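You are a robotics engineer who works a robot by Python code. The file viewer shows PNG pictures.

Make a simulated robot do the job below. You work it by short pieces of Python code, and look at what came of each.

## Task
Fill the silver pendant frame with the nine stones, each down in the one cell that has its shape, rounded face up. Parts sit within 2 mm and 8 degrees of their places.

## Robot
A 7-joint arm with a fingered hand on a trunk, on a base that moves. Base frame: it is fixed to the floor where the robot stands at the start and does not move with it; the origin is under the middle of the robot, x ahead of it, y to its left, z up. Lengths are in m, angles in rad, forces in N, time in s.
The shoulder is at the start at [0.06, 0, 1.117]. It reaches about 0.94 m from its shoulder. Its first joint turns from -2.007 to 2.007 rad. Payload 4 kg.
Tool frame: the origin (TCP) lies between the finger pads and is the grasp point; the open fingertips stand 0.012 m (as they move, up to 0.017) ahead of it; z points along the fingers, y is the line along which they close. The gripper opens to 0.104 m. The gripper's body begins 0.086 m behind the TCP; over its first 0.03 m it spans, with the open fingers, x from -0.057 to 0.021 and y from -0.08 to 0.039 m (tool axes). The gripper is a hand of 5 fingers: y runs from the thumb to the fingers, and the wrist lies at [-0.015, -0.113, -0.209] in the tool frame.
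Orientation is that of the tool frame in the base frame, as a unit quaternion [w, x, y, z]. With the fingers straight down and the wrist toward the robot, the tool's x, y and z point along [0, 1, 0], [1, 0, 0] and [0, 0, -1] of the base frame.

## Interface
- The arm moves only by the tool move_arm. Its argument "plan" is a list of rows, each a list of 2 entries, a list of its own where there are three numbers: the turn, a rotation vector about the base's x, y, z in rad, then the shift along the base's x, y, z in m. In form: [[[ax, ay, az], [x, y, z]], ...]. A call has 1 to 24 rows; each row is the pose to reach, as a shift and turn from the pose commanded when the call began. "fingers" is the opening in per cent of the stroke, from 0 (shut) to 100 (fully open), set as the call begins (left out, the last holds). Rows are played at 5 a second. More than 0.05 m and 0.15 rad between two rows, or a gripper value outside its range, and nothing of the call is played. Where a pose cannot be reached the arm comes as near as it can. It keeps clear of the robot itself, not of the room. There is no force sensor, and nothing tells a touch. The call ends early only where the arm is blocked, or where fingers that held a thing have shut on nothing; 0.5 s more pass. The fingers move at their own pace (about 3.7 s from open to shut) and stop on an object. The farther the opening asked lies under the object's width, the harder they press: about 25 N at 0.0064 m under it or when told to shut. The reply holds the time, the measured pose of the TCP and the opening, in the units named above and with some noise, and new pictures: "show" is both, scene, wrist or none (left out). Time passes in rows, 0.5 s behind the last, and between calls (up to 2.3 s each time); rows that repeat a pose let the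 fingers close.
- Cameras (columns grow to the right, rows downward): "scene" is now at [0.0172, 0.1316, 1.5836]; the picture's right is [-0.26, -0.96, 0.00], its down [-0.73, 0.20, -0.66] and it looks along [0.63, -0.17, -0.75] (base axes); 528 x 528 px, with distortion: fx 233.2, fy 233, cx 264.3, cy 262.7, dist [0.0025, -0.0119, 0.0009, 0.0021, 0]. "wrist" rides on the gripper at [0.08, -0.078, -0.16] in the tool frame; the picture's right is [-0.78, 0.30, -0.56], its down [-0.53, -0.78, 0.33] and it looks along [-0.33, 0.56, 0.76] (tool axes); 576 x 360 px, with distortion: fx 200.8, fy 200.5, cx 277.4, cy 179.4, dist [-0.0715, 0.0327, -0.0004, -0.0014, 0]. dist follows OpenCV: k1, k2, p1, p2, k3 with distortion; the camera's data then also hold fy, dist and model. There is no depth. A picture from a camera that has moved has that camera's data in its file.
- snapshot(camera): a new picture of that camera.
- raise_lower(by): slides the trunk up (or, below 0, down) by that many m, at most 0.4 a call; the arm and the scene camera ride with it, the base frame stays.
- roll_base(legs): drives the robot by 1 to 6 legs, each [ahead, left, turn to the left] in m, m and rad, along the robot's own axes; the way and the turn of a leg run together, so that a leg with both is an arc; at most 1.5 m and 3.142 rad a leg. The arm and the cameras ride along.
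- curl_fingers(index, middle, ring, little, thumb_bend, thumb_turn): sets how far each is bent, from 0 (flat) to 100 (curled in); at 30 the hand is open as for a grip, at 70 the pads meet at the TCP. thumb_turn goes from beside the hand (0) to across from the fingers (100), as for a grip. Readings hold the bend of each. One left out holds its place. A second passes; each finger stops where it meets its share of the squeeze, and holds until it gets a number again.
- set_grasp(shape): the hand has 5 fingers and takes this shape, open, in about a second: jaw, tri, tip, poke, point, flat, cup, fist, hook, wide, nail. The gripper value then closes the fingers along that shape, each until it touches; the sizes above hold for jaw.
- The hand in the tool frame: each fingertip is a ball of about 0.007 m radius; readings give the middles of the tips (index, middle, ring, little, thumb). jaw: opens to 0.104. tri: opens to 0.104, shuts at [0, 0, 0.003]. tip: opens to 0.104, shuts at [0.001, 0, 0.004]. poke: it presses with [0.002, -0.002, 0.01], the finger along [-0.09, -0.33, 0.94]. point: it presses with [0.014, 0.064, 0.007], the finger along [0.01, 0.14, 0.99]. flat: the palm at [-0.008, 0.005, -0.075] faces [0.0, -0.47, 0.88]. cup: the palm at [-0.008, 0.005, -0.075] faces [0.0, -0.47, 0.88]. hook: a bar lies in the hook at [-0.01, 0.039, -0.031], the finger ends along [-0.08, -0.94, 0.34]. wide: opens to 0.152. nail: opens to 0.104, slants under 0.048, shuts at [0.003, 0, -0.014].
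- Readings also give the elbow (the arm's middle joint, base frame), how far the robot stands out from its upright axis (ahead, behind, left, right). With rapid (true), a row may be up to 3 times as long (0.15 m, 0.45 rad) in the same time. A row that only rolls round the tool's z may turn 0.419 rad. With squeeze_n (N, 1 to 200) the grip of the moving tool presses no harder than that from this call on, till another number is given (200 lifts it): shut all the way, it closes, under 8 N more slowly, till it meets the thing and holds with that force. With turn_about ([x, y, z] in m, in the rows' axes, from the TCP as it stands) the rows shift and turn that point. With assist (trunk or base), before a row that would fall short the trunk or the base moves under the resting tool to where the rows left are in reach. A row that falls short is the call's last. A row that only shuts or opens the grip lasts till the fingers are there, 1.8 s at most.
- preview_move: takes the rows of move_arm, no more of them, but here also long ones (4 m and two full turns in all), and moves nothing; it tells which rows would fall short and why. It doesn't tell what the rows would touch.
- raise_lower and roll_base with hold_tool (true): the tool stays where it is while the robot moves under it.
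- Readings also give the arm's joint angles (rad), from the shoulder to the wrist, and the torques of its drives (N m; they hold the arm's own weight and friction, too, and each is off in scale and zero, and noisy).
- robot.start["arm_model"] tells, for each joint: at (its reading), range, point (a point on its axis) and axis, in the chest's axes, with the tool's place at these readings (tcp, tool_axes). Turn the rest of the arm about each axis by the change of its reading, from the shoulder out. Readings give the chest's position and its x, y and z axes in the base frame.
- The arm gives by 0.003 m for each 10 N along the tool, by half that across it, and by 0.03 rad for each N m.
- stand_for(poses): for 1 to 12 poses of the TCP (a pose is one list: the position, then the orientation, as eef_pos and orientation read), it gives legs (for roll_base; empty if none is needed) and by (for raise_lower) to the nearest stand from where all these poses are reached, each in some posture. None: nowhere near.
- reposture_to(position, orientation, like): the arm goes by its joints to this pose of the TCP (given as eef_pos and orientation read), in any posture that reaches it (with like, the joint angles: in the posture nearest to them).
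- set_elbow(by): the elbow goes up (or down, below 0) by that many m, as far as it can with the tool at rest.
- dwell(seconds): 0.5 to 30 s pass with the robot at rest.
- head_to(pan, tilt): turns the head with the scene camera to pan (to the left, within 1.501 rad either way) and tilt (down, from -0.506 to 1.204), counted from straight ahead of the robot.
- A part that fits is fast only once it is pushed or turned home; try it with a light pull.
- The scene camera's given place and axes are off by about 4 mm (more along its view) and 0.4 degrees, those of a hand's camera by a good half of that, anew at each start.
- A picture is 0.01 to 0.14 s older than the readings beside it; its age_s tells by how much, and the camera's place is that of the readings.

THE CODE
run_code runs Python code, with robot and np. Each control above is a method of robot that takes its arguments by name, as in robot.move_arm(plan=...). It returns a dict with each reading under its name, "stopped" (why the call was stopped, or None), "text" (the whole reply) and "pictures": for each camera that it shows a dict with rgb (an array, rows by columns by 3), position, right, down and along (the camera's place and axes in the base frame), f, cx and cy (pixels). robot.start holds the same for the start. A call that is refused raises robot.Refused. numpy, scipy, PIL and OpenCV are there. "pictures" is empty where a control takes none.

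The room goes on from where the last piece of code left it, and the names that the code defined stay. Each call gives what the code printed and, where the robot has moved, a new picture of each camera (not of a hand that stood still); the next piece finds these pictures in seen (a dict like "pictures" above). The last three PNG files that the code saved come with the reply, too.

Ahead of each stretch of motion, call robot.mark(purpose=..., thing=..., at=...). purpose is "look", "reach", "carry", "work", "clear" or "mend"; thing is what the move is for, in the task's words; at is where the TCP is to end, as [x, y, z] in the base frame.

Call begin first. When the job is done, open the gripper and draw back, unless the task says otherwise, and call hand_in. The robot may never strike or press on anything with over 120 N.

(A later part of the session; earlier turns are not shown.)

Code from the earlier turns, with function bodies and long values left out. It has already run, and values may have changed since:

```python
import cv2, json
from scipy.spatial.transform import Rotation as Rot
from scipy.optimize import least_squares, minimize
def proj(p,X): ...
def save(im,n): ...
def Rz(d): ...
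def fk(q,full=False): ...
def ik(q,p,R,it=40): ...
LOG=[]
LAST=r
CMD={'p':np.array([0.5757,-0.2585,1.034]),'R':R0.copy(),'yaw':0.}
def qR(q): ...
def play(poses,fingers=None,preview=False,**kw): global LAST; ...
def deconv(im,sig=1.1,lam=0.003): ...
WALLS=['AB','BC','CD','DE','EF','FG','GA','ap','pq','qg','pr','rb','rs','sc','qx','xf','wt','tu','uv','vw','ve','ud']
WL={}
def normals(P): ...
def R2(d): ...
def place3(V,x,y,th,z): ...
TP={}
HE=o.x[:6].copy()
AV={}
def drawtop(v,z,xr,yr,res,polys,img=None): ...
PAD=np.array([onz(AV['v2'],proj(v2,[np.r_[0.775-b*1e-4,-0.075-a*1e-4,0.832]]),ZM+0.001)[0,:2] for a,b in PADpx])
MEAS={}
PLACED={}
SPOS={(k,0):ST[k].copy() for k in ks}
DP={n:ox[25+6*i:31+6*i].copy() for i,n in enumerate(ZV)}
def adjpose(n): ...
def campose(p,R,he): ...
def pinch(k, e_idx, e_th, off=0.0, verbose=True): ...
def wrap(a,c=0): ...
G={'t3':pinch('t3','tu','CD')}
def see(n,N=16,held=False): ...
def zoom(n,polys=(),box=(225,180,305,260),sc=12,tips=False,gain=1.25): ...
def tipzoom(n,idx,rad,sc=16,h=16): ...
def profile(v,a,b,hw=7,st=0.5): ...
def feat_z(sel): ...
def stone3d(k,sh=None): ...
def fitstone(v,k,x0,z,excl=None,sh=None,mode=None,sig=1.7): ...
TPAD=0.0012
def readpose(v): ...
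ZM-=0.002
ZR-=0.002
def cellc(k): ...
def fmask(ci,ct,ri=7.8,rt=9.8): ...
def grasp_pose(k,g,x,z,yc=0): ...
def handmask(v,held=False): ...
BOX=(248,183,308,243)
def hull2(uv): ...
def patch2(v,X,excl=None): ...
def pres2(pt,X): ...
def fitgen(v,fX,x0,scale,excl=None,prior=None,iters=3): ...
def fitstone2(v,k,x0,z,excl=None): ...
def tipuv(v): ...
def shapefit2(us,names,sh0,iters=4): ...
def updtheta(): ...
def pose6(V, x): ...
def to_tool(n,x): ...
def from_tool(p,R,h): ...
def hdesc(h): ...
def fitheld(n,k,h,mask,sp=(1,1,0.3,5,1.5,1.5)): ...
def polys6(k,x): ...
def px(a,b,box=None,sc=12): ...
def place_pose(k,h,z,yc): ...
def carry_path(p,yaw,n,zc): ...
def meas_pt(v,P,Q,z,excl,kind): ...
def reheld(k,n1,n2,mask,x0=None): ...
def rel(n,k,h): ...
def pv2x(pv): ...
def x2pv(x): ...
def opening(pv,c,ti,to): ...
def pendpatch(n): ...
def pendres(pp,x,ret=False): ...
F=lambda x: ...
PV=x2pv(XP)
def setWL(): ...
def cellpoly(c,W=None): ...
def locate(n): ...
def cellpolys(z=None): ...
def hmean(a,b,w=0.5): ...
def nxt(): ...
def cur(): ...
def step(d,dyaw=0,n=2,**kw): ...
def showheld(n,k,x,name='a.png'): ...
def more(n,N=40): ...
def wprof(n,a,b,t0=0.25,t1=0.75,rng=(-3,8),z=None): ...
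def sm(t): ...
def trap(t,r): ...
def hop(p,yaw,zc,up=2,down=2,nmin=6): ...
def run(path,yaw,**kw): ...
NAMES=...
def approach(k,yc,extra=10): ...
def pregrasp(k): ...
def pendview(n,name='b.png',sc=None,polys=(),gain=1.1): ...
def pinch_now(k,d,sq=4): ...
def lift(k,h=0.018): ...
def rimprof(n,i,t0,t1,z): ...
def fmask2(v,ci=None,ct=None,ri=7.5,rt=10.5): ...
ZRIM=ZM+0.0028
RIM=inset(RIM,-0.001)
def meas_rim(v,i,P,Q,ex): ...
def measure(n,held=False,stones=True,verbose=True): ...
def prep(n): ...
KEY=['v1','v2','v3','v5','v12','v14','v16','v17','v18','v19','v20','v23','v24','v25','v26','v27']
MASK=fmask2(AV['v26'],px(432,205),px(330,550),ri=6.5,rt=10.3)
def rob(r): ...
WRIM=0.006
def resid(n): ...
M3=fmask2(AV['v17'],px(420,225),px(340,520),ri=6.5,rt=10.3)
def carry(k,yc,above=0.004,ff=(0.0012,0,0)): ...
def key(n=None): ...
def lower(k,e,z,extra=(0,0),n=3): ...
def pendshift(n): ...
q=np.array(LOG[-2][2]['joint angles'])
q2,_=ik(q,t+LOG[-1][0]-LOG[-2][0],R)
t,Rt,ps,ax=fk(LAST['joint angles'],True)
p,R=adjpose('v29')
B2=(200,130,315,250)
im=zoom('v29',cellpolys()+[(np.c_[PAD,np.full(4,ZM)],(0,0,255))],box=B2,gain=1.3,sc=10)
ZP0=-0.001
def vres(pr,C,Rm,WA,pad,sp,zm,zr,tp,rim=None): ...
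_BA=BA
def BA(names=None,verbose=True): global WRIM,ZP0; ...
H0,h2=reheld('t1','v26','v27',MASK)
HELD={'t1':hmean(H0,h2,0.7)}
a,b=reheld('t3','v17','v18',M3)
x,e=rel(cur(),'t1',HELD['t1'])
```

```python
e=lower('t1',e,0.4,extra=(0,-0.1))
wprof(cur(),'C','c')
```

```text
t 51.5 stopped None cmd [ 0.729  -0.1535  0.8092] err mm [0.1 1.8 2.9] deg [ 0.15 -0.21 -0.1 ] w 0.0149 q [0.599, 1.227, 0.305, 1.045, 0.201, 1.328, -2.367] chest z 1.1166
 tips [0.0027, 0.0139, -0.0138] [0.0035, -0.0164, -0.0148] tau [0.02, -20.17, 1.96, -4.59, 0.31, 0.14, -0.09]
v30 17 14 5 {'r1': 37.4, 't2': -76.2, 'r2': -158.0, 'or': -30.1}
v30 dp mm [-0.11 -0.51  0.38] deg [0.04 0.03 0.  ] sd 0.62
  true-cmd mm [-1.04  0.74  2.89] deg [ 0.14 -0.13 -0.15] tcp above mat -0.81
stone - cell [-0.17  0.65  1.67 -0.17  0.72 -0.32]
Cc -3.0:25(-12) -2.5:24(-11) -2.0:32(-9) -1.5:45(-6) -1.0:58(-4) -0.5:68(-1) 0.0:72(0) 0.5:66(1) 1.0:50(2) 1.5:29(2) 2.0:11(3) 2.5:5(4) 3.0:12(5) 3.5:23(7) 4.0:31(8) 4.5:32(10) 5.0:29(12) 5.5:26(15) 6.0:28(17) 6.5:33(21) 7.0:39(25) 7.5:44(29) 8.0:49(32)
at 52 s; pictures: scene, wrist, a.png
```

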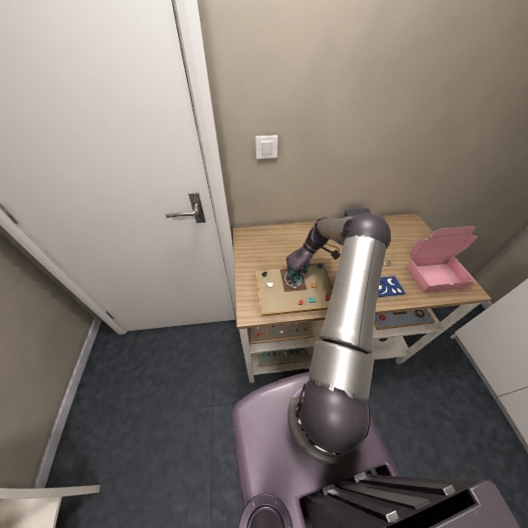

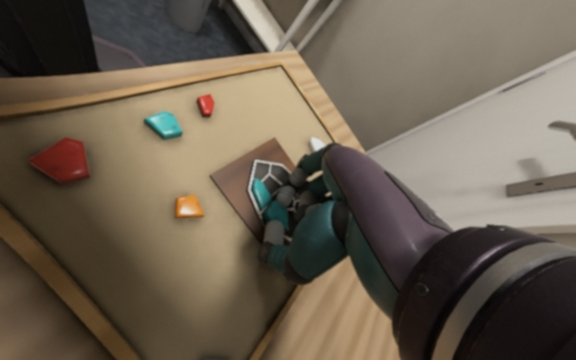

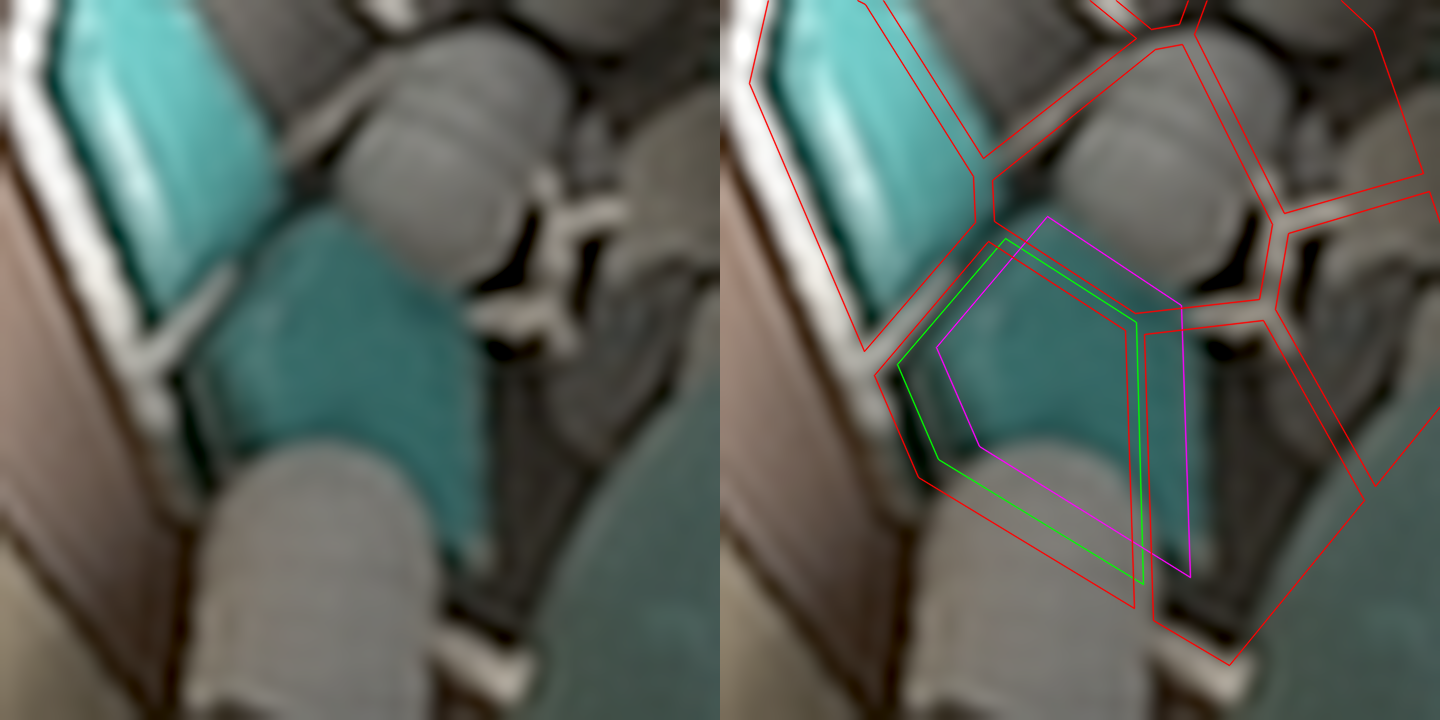

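```python
def rows(ds,dyaw=0,**kw):
    p0=CMD['p'].copy();R_=CMD['R'].copy();y=CMD['yaw']+dyaw
    r=play([(p0+np.array(d)*1e-3,Rz(dyaw*min(1,(i+1)/2))@R_) for i,d in enumerate(ds)],**kw);CMD['yaw']=y
    if r['stopped']:CMD['p']=np.array(r['eef_pos']);CMD['R']=qR(r['orientation'])
    print(' tips',r['fingertips'][0],r['fingertips'][4],'tau',r['joint torques']);return r
def check(k):
    see(nxt(),24,held=True);x,e=rel(cur(),k,HELD[k]);showheld(cur(),k,x);return e
rows([(0,-0.1,1.5),(0.1,-0.3,2.3),(0.1,-0.3,2.1),(0.1,-0.3,1.0),(0.1,-0.3,0)])
e=check('t1');wprof(cur(),'C','c')
```

```text
t 52.9 stopped None cmd [ 0.7291 -0.1538  0.8092] err mm [0.5 0.1 2.5] deg [ 0.13 -0.1  -0.1 ] w 0.0155 q [0.599, 1.23, 0.305, 1.038, 0.199, 1.33, -2.367] chest z 1.1166
 tips [0.0026, 0.0152, -0.0143] [0.0035, -0.0164, -0.0148] tau [0.12, -20.32, 1.83, -4.97, 0.31, 0.04, -0.1]
v31 17 14 5 {'r1': 37.1, 't2': -76.2, 'r2': -158.0, 'or': -30.8}
v31 dp mm [-0.96  0.75 -0.23] deg [ 0.02 -0.03  0.08] sd 0.56
  true-cmd mm [-0.74  0.55  2.18] deg [ 0.16 -0.13 -0.09] tcp above mat -1.53
stone - cell [ 0.23  0.16  0.95 -0.11  0.73 -0.32]
Cc -3.0:24(-11) -2.5:27(-10) -2.0:42(-9) -1.5:66(-6) -1.0:90(-4) -0.5:106(-3) 0.0:111(-1) 0.5:103(-1) 1.0:81(0) 1.5:50(0) 2.0:21(1) 2.5:7(3) 3.0:9(5) 3.5:21(7) 4.0:32(9) 4.5:34(11) 5.0:31(13) 5.5:27(16) 6.0:29(19) 6.5:35(23) 7.0:43(28) 7.5:50(32) 8.0:55(35)
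at 53 s; pictures: scene, wrist, a.png
```

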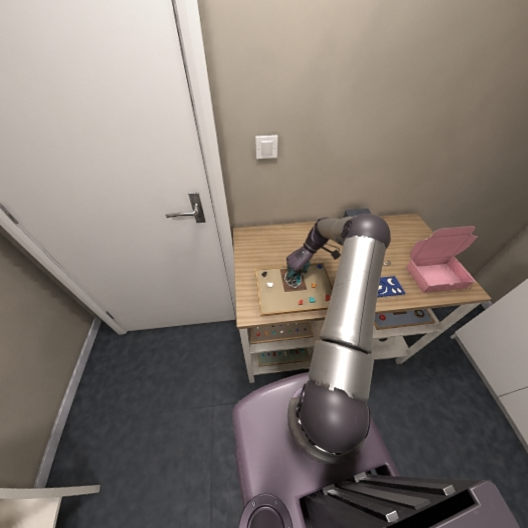

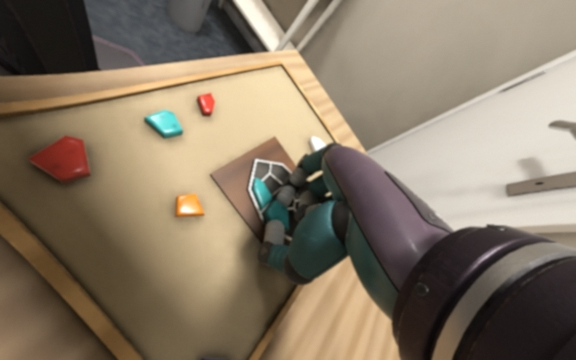

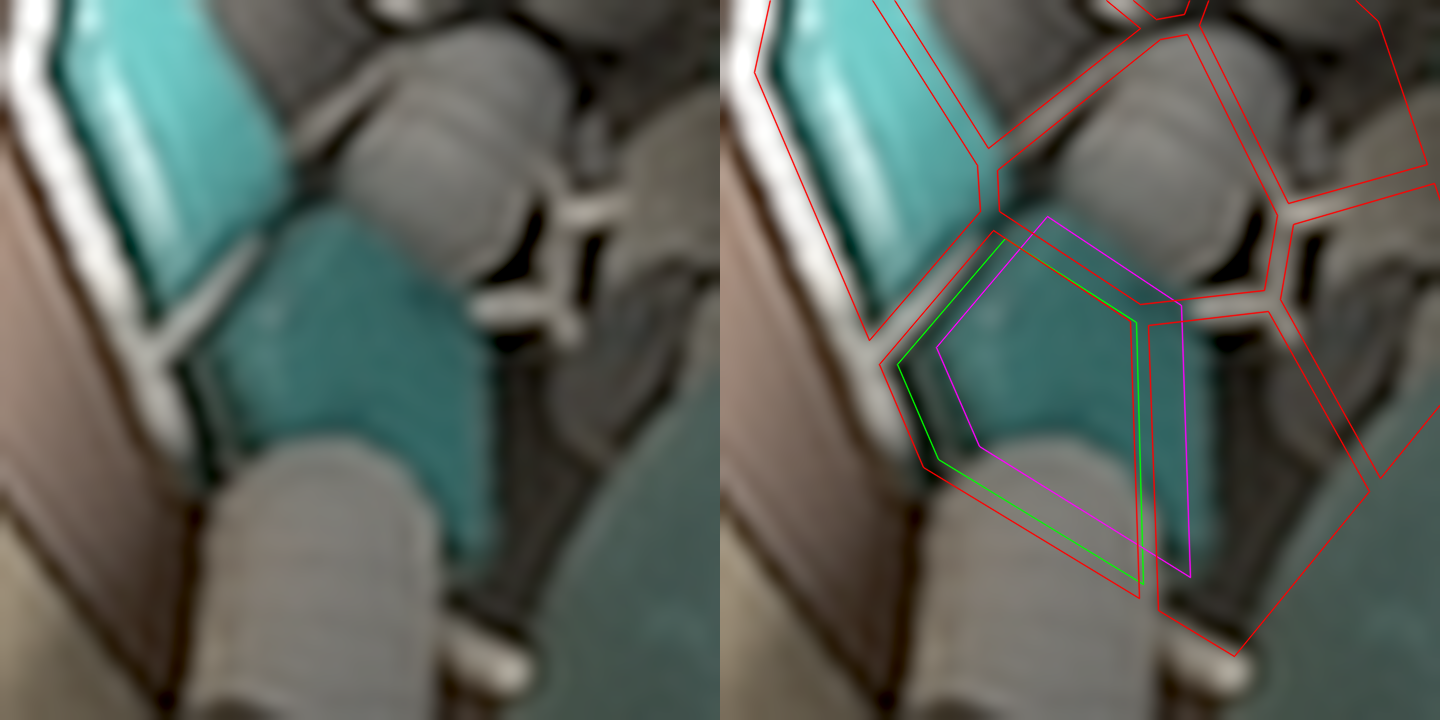

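```python
rows([(-0.15,-0.35,0.5),(-0.3,-0.8,0.9),(-0.45,-1.1,0.9),(-0.45,-1.1,0.7)])
e=check('t1');wprof(cur(),'C','c')
```

```text
t 53.7 stopped None cmd [ 0.7287 -0.1549  0.8099] err mm [0.8 0.7 1.9] deg [ 0.24 -0.08 -0.1 ] w 0.0158 q [0.599, 1.23, 0.305, 1.038, 0.199, 1.333, -2.368] chest z 1.1165
 tips [0.0026, 0.0152, -0.0143] [0.0034, -0.015, -0.0163] tau [1.08, -21.32, 1.33, -4.92, 0.15, 0.16, -0.08]
v32 17 14 5 {'r1': 37.0, 't2': -76.1, 'r2': -158.1, 'or': -30.8}
v32 dp mm [-1.02  0.44  0.1 ] deg [ 0.02 -0.02  0.06] sd 0.60
  true-cmd mm [-0.47  1.09  1.57] deg [ 0.22 -0.11 -0.04] tcp above mat -1.44
stone - cell [ 0.06 -0.42  1.04 -0.05  0.79 -0.3 ]
Cc -3.0:19(-11) -2.5:17(-10) -2.0:34(-8) -1.5:62(-6) -1.0:90(-4) -0.5:110(-2) 0.0:117(-1) 0.5:110(-1) 1.0:89(0) 1.5:58(0) 2.0:26(1) 2.5:7(3) 3.0:7(5) 3.5:19(6) 4.0:31(8) 4.5:35(10) 5.0:32(12) 5.5:28(15) 6.0:28(18) 6.5:33(22) 7.0:40(26) 7.5:47(29) 8.0:52(33)
at 54 s; pictures: scene, wrist, a.png
```

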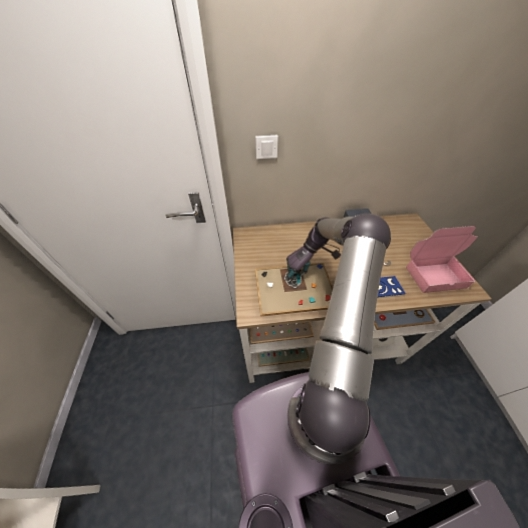

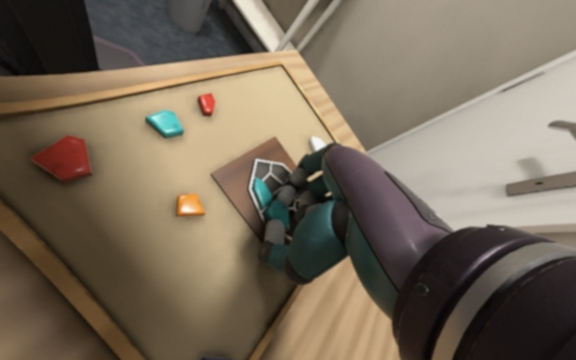

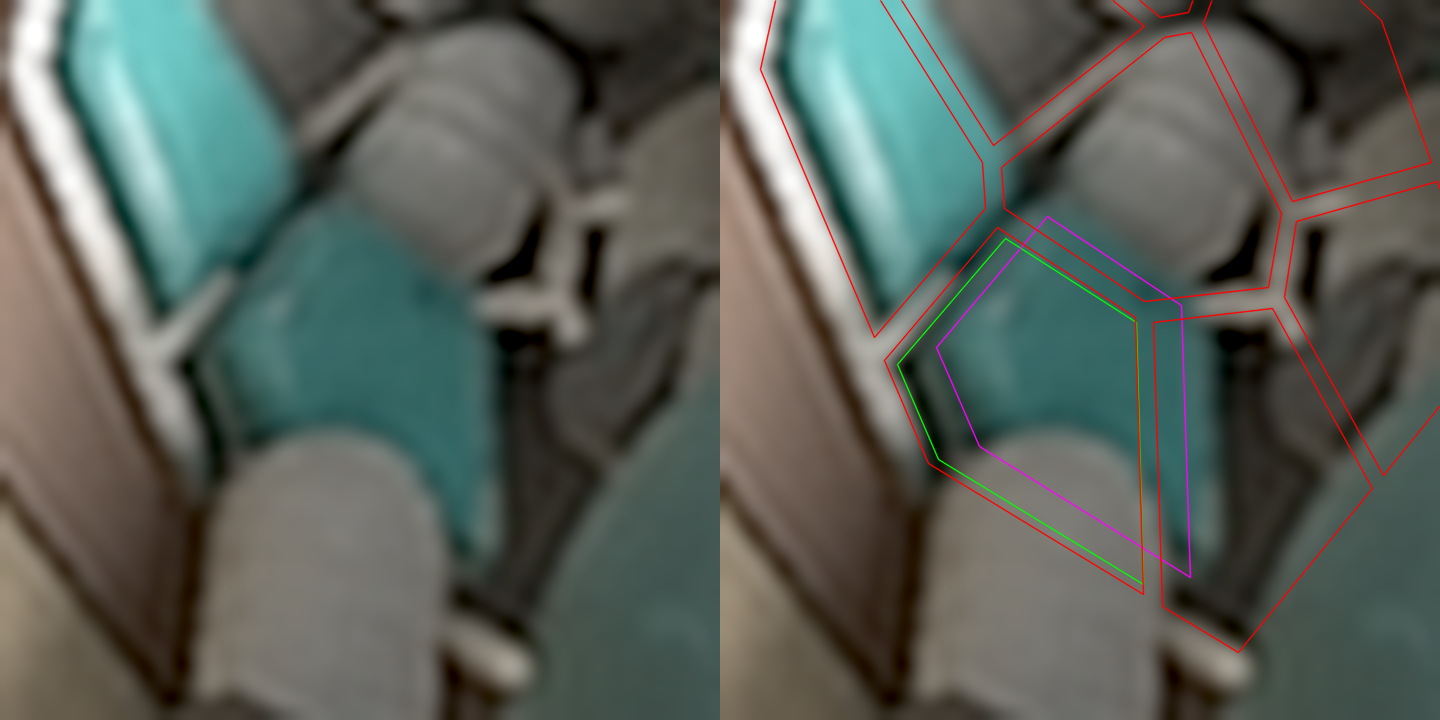

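```python
def release(k,extra=7):
    global HELD
    robot.mark(purpose='clear',thing=NAMES[k],at=CMD['p'].round(4).tolist());n0=cur()
    r=play([(CMD['p'],CMD['R'])],fingers=(G[k][2]*1e3+extra)/1.04);print(r['fingertips'][0],r['fingertips'][4],r['joint torques'])
    HELD={};PLACED[k]=place3(stone3d(k),*cellc(k),0,ZR-0.002)
    see(nxt(),40)
    save(np.hstack([zoom(n,box=BOX,gain=1.5) for n in(n0,cur())]),'a.png')
release('t1')
wprof(cur(),'C','c')
def seated(k,dz=-0.003):return polys6(k,np.r_[cellc(k),ZR+dz,0,0,0])[1:]
save(zoom(cur(),seated('t1')+seated('t3'),box=(240,168,308,240),gain=1.6,sc=13),'b.png')
```

```text
t 55.2 stopped None cmd [ 0.7287 -0.1549  0.8099] err mm [ 0.4  0.8 -0.9] deg [ 0.24 -0.08 -0.23] w 0.0255 q [0.6, 1.232, 0.304, 1.038, 0.197, 1.33, -2.37] chest z 1.1165
[0.003, 0.02, -0.0144] [0.0019, -0.0202, -0.015] [0.2, -23.11, 2.43, -5.2, 0.62, 0.6, -0.03]
v33 13 14 5 {'r1': 36.8, 't2': -76.1, 'r2': -158.1, 'or': -30.6}
v33 dp mm [-0.9  -0.04  0.43] deg [ 0.01 -0.02  0.09] sd 0.55
  true-cmd mm [-0.8   0.06 -0.33] deg [ 0.16 -0.08 -0.13] tcp above mat -3.33
Cc -3.0:24(-11) -2.5:23(-10) -2.0:27(-7) -1.5:32(-3) -1.0:36(1) -0.5:37(5) 0.0:34(9) 0.5:30(11) 1.0:27(13) 1.5:26(14) 2.0:27(16) 2.5:29(18) 3.0:32(20) 3.5:36(24) 4.0:42(28) 4.5:48(32) 5.0:53(36) 5.5:58(39) 6.0:61(41) 6.5:62(42) 7.0:63(43) 7.5:62(43) 8.0:61(44)
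at 55 s; pictures: scene, wrist, a.png, b.png
```

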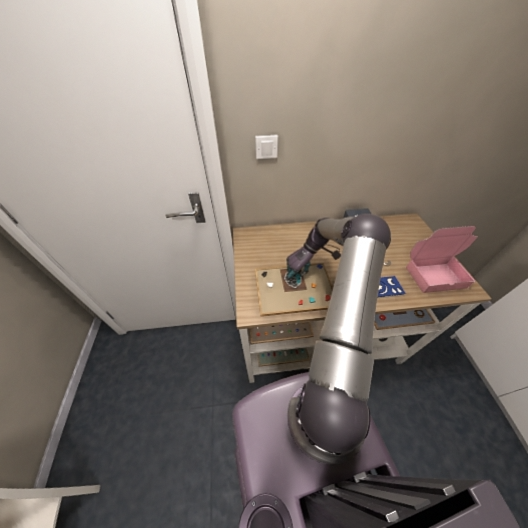

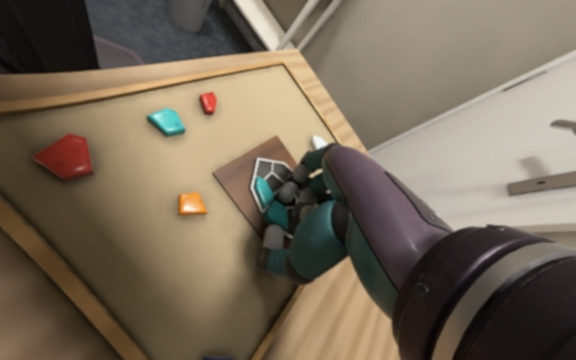

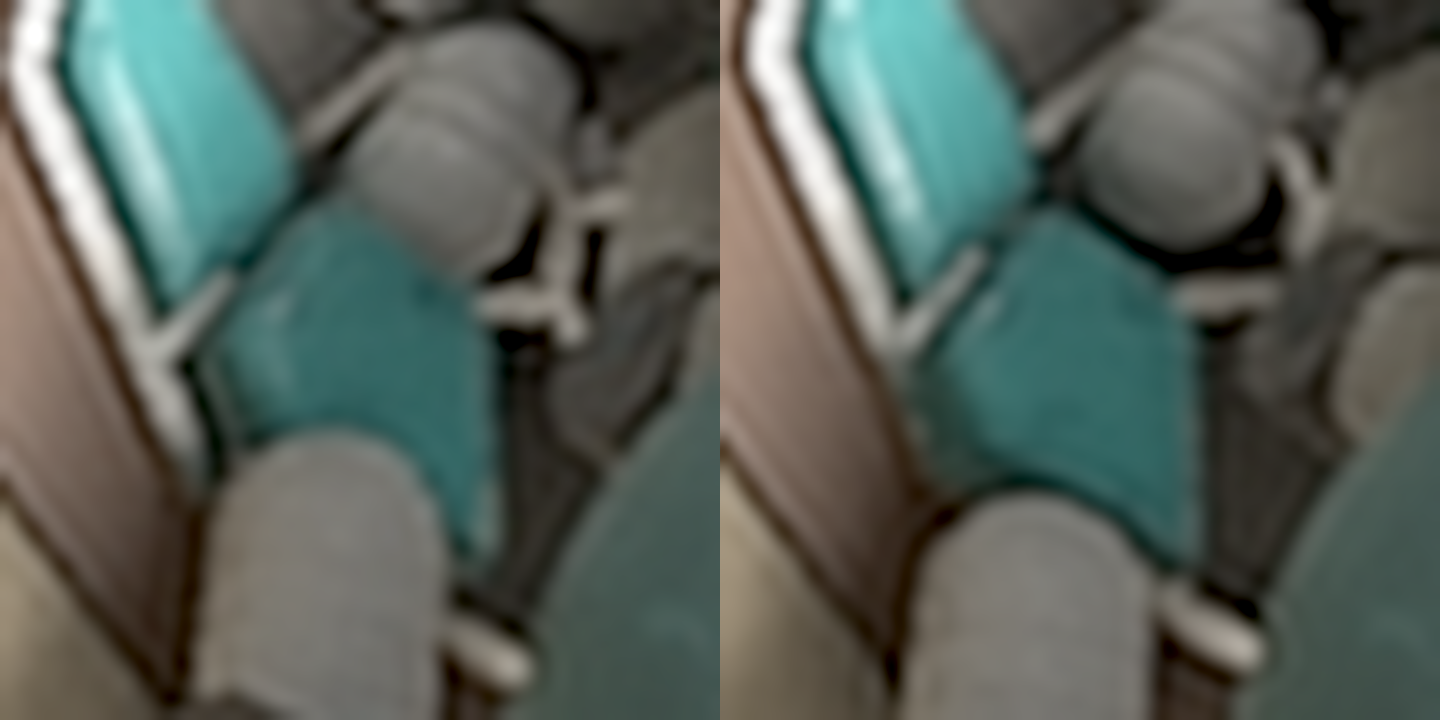

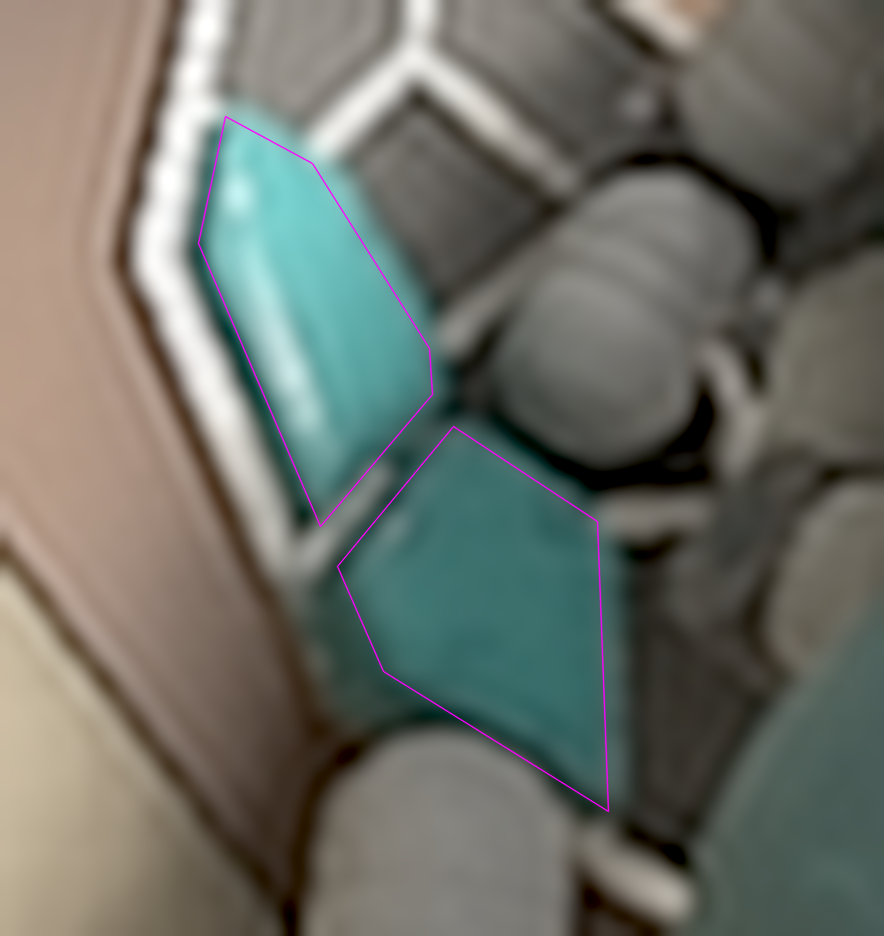

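```python
p,R=adjpose(cur());X=place3(stone3d('t1'),*cellc('t1'),0,ZR)[5:10];print(((X-p)@R*1e3).round(1))
robot.mark(purpose='mend',thing=NAMES['t1'],at=(CMD['p']+CMD['R'][:,1]*0.0045+[0,0,0.003]).round(4).tolist())
yd=CMD['R'][:,1]
rows([yd*a+[0,0,z] for a,z in[(0,1.8),(0.3,3.0),(1.3,3.0),(2.5,3.0),(3.6,3.0),(4.4,3.0),(4.6,3.0)]])
n0=cur();see(nxt(),40);wprof(cur(),'C','c')
save(np.hstack([zoom(n,box=BOX,gain=1.5) for n in(n0,cur())]),'a.png')
save(zoom(cur(),seated('t1')+seated('t3'),box=(240,168,308,240),gain=1.6,sc=13),'b.png')
p,R=adjpose(cur());print(((X-p)@R*1e3).round(1))
```

```text
[[-11.   -9.6 -14.2]
 [  8.8  -9.2 -14.2]
 [ 14.6  -4.3 -14.2]
 [ 10.1   9.6 -14.2]
 [ -3.2   9.4 -14.2]]
t 56.7 stopped None cmd [ 0.7274 -0.1504  0.8129] err mm [-0.3 -0.5  0.1] deg [ 0.24 -0.08 -0.23] w 0.0255 q [0.599, 1.218, 0.307, 1.056, 0.199, 1.323, -2.365] chest z 1.1165
 tips [0.003, 0.02, -0.0144] [0.0019, -0.0202, -0.015] tau [0.04, -23.28, 2.45, -4.82, 0.63, 0.6, 0.0]
v34 19 14 10 {'r1': 36.3, 't2': -76.0, 'r2': -157.7, 'or': -31.0}
v34 dp mm [-0.33  0.21  0.26] deg [-0.   -0.01  0.09] sd 0.60
  true-cmd mm [-0.66 -0.57  0.39] deg [ 0.13 -0.09 -0.06] tcp above mat 0.39
Cc -3.0:27(-12) -2.5:22(-11) -2.0:26(-9) -1.5:36(-6) -1.0:47(-3) -0.5:54(0) 0.0:55(3) 0.5:50(6) 1.0:43(9) 1.5:36(12) 2.0:32(16) 2.5:32(19) 3.0:36(23) 3.5:41(26) 4.0:47(30) 4.5:51(33) 5.0:56(35) 5.5:59(36) 6.0:61(38) 6.5:62(38) 7.0:61(39) 7.5:59(40) 8.0:57(41)
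[[-11.1 -13.6 -10.5]
 [  8.8 -13.2 -10.5]
 [ 14.6  -8.3 -10.5]
 [ 10.1   5.6 -10.5]
 [ -3.2   5.4 -10.5]]
at 57 s; pictures: scene, wrist, a.png, b.png
```

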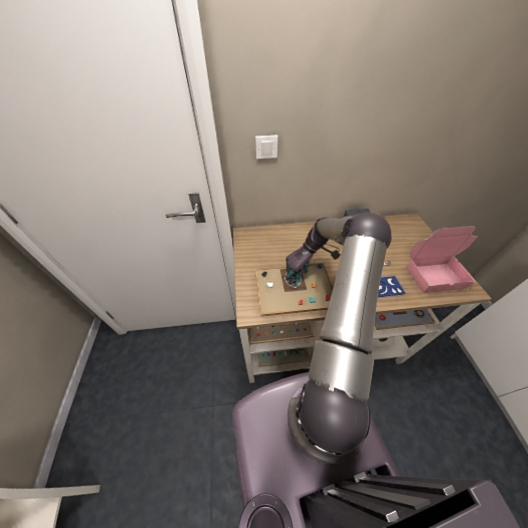

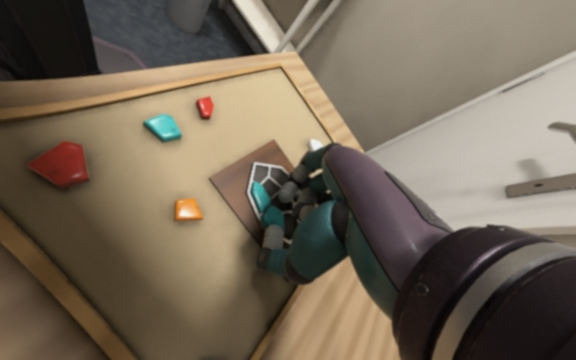

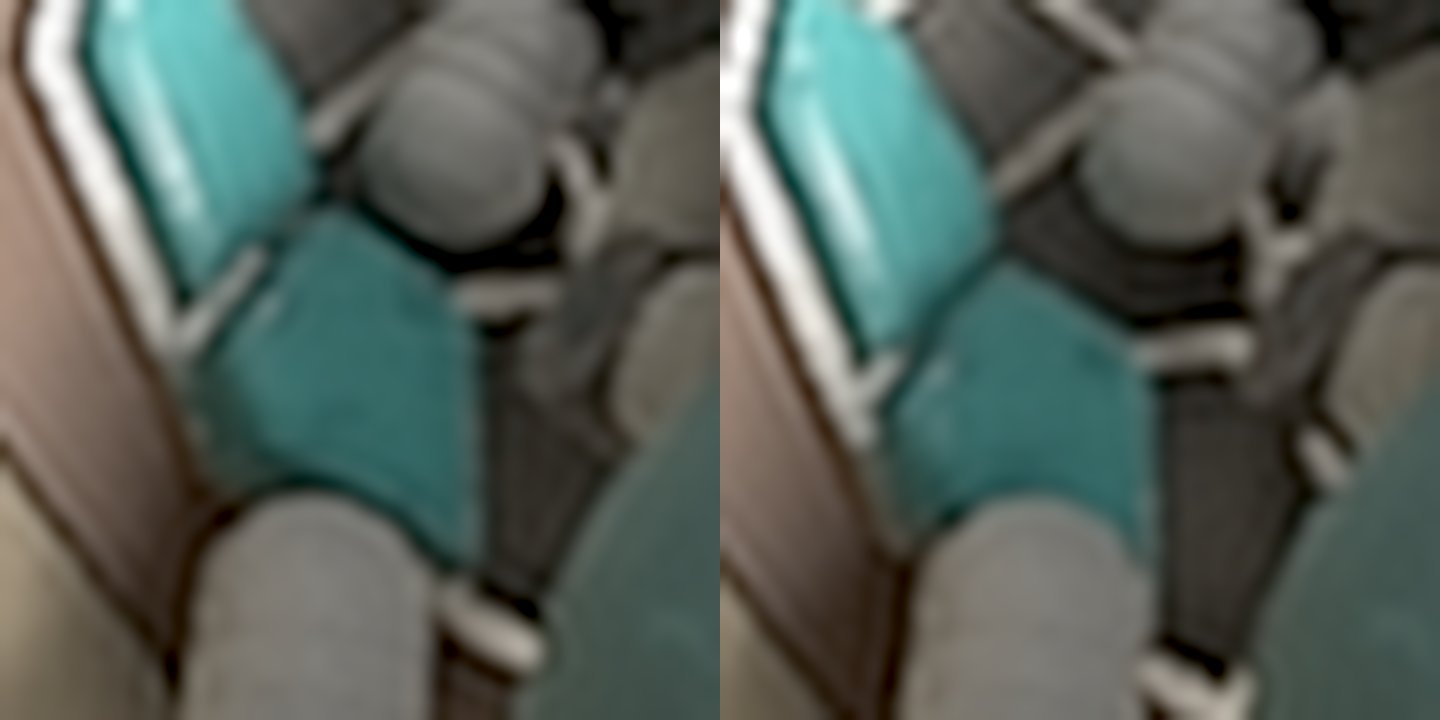

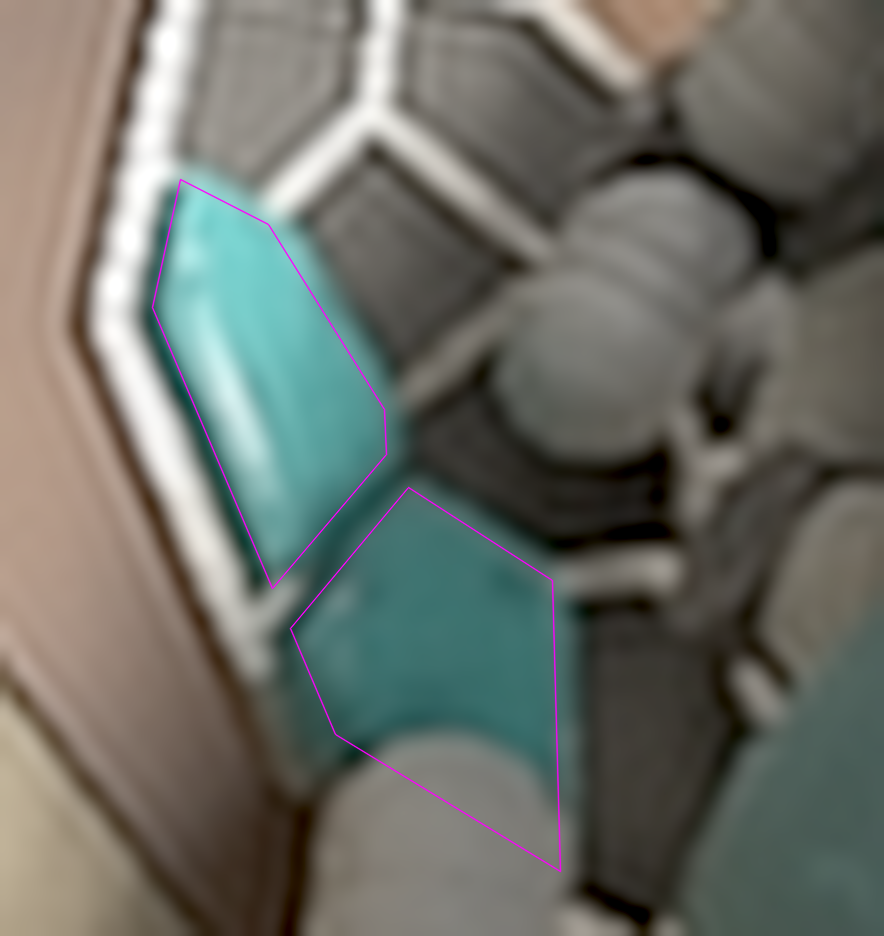

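```python
more(cur())
def tops(ns,k,z,h=0.02,res=0.00008,gain=1.7,polys=()):
    c=cellc(k);return np.hstack([(255*(drawtop(AV[n],z,(c[0]-h,c[0]+h),(c[1]-h,c[1]+h),res,polys)/255.)**(1/gain))[:int(2*h/res)-1] for n in ns])
save(np.vstack([tops(['v32','v33','v34'],'t1',ZR+0.002),tops(['v32','v33','v34'],'t1',ZR+0.002,polys=cellpolys())]),'a.png')
```

```text
at 57 s; pictures: a.png
```

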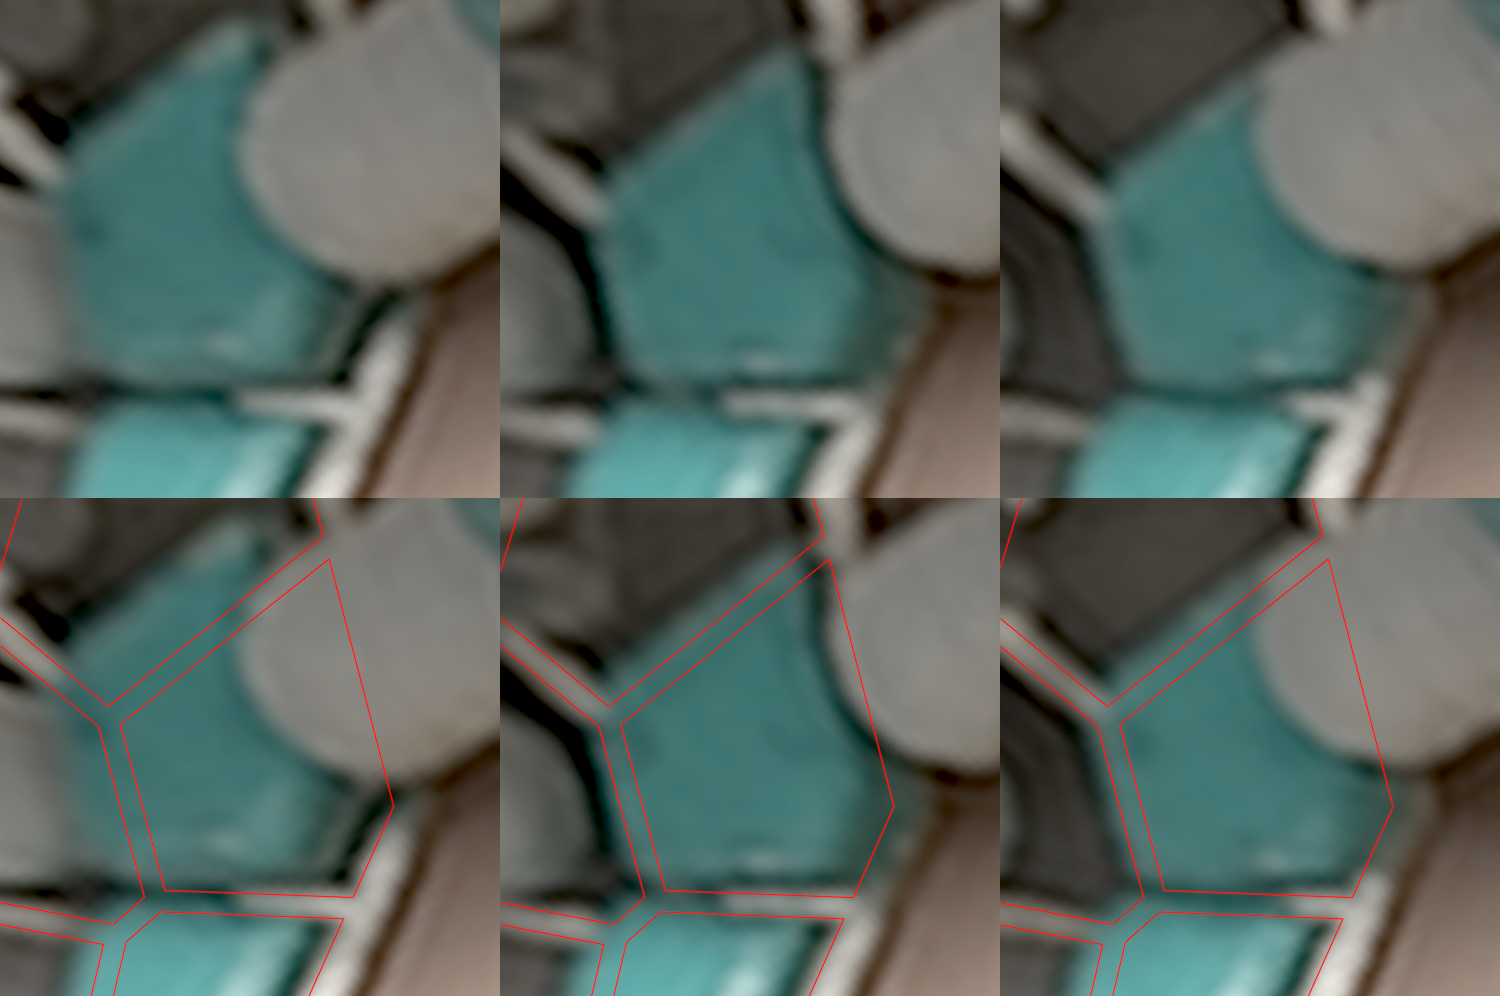

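```python
B4=(240,150,340,300)
save(np.hstack([zoom('v27',box=B4,sc=8,gain=1.5,tips=True),zoom('v3',box=B4,sc=8,gain=1.6,tips=True)]),'a.png')
def scene(N=30):
    ps=[robot.snapshot(camera='scene')['pictures']['scene'] for i in range(N)];p=dict(ps[-1]);p['rgb']=np.mean([q['rgb'] for q in ps],0).astype(np.float32);return p
Sc=scene();save(255*(np.clip(cv2.resize(deconv(Sc['rgb'],0.6,0.003)[245:305,265:335],None,fx=16,fy=16,interpolation=cv2.INTER_LANCZOS4),0,255)/255)**0.7,'b.png')
p,R=adjpose(cur())
for t in([0.002,-0.02,-0.015],[0.002,-0.044,-0.017],[0.007,-0.046,-0.026],[0.003,0.02,-0.0144]):print(t,(proj(Sc,[p+R@t])[0]-[265,245]+.5)*16)
print([(proj(Sc,[np.r_[PV[k],ZR]])[0]-[265,245]+.5)*16 for k in 'EDC'],(proj(Sc,[np.r_[SPOS['or',0][:2],ZM+0.003]])[0]-[265,245]+.5)*16)
```

```text
[0.002, -0.02, -0.015] [572.7381 458.4108]
[0.002, -0.044, -0.017] [647.8114 416.3386]
[0.007, -0.046, -0.026] [670.6575 404.0977]
[0.003, 0.02, -0.0144] [448.6201 525.9916]
[array([479.8856, 678.8935]), array([562.4573, 610.5094]), array([569.174 , 510.7017])] [771.1919 649.0297]
at 57 s; pictures: a.png, b.png
```

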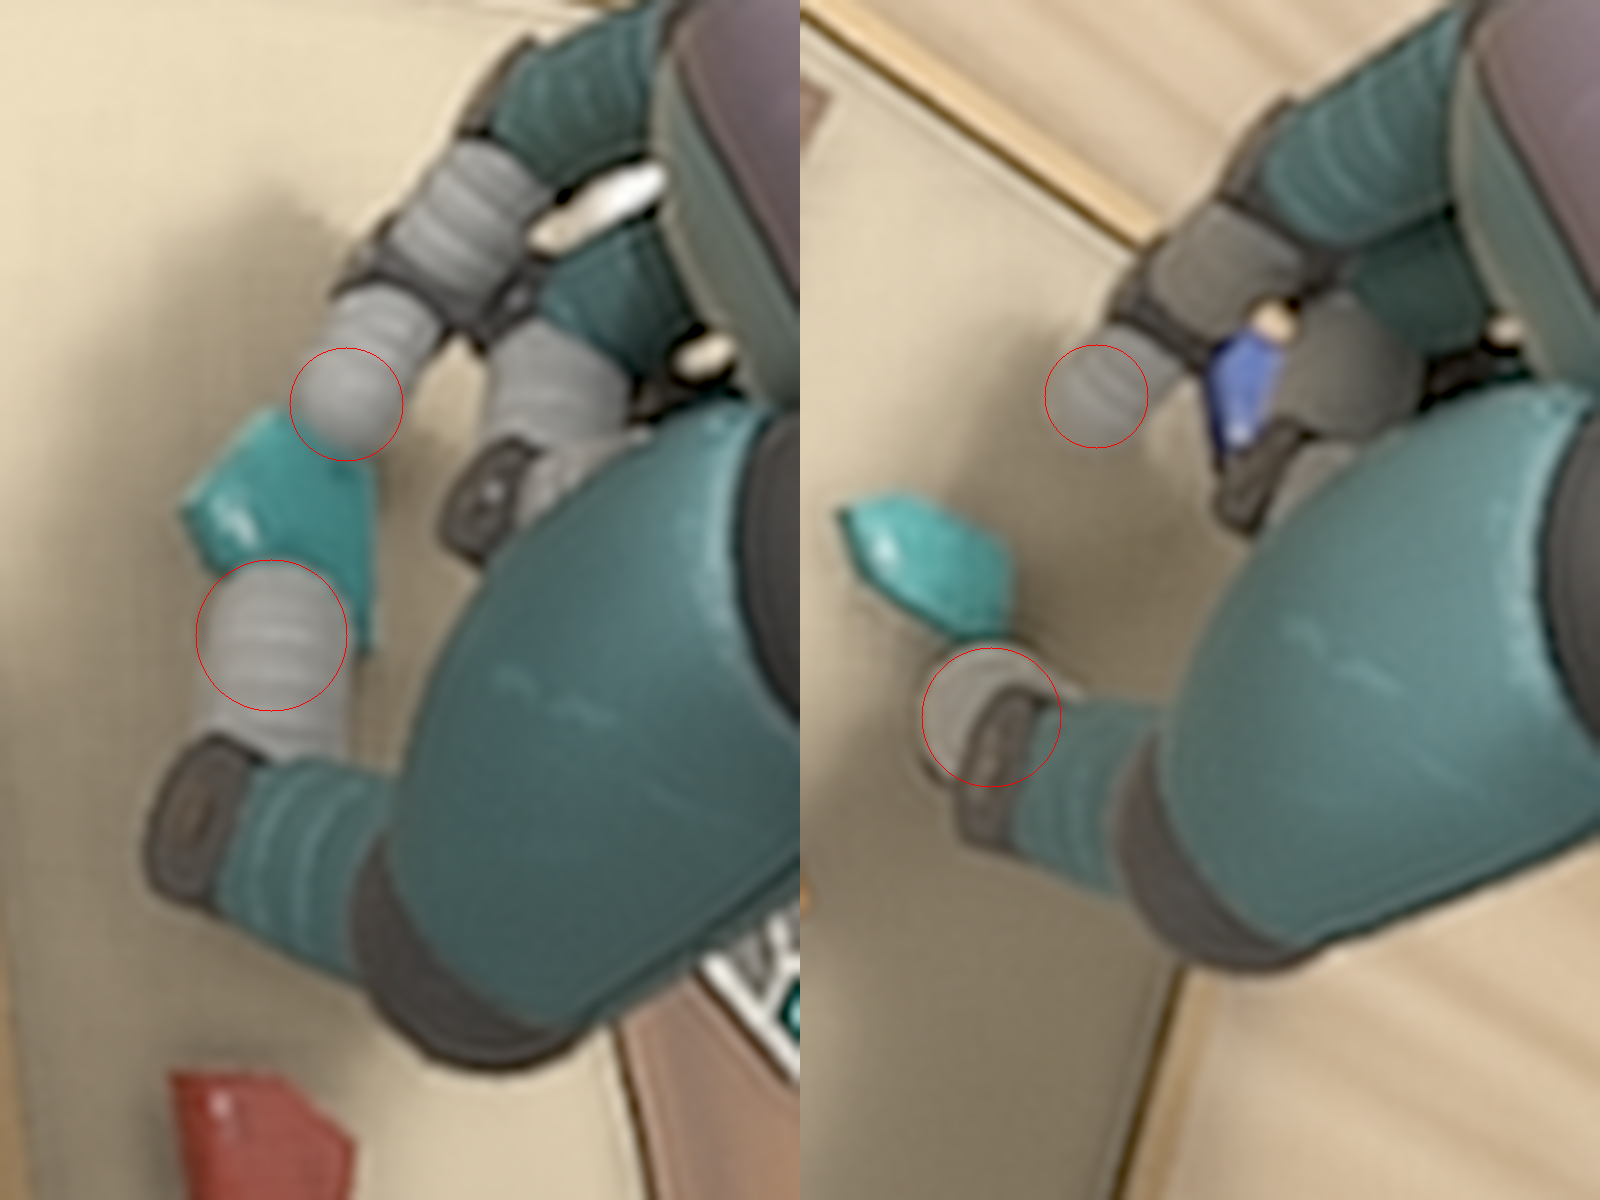

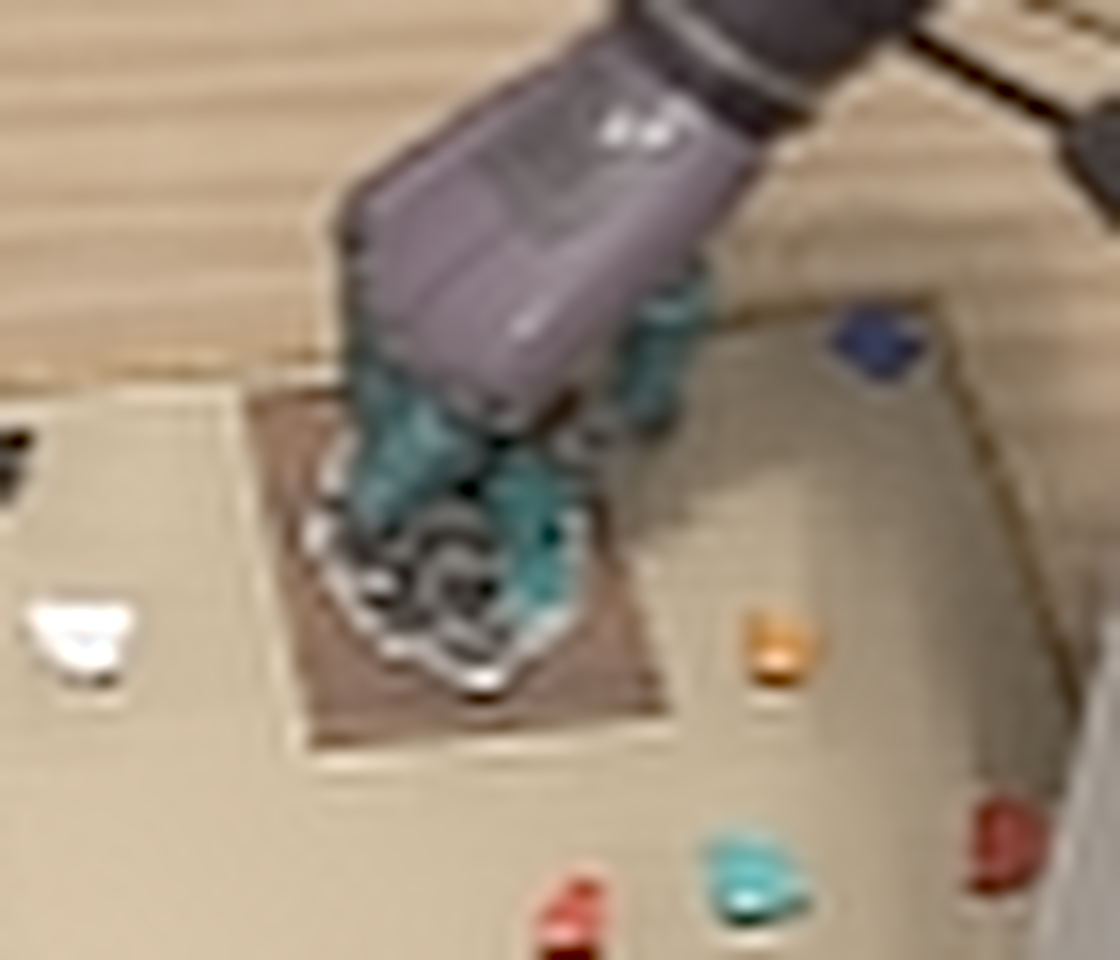

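```python
G['r1']=pinch('r1','ve','DE')
PC=np.array([0.0025,-0.0015,0])
d=approach('r1',65,extra=9)
pendview(cur())
```

```text
r1 width 13.7 overlap 0.5..6.5 t 3.5 wedge 3 axis 28.9
t 59.5 stopped None cmd [ 0.6098 -0.1218  0.8068] err mm [0.1 0.8 1.2] deg [0.   0.   0.19] w 0.0231 q [0.885, 0.937, 0.368, 1.829, 0.576, 0.644, -2.295] chest z 1.1172
 tips [0.0019, 0.0192, -0.0141] [0.002, -0.0191, -0.0155] tau [0.19, -16.93, 2.77, -2.79, 0.38, 0.48, -0.04]
v35 0 2 5 {'r1': 38.3, 'or': -31.3}
v35 dp mm [ 0.52 -0.02 -0.13] deg [-0.01  0.01  0.02] sd 0.27
  true-cmd mm [0.38 0.73 0.77] deg [-0.04  0.04  0.22] tcp above mat -5.33
fit [ 0.6092 -0.124  39.3658] map [ 0.6092 -0.1241 37.0006] sd 1.06
to go [-1.18 -0.73 -2.27] 0.0
at 60 s; pictures: scene, wrist, a.png, b.png
```

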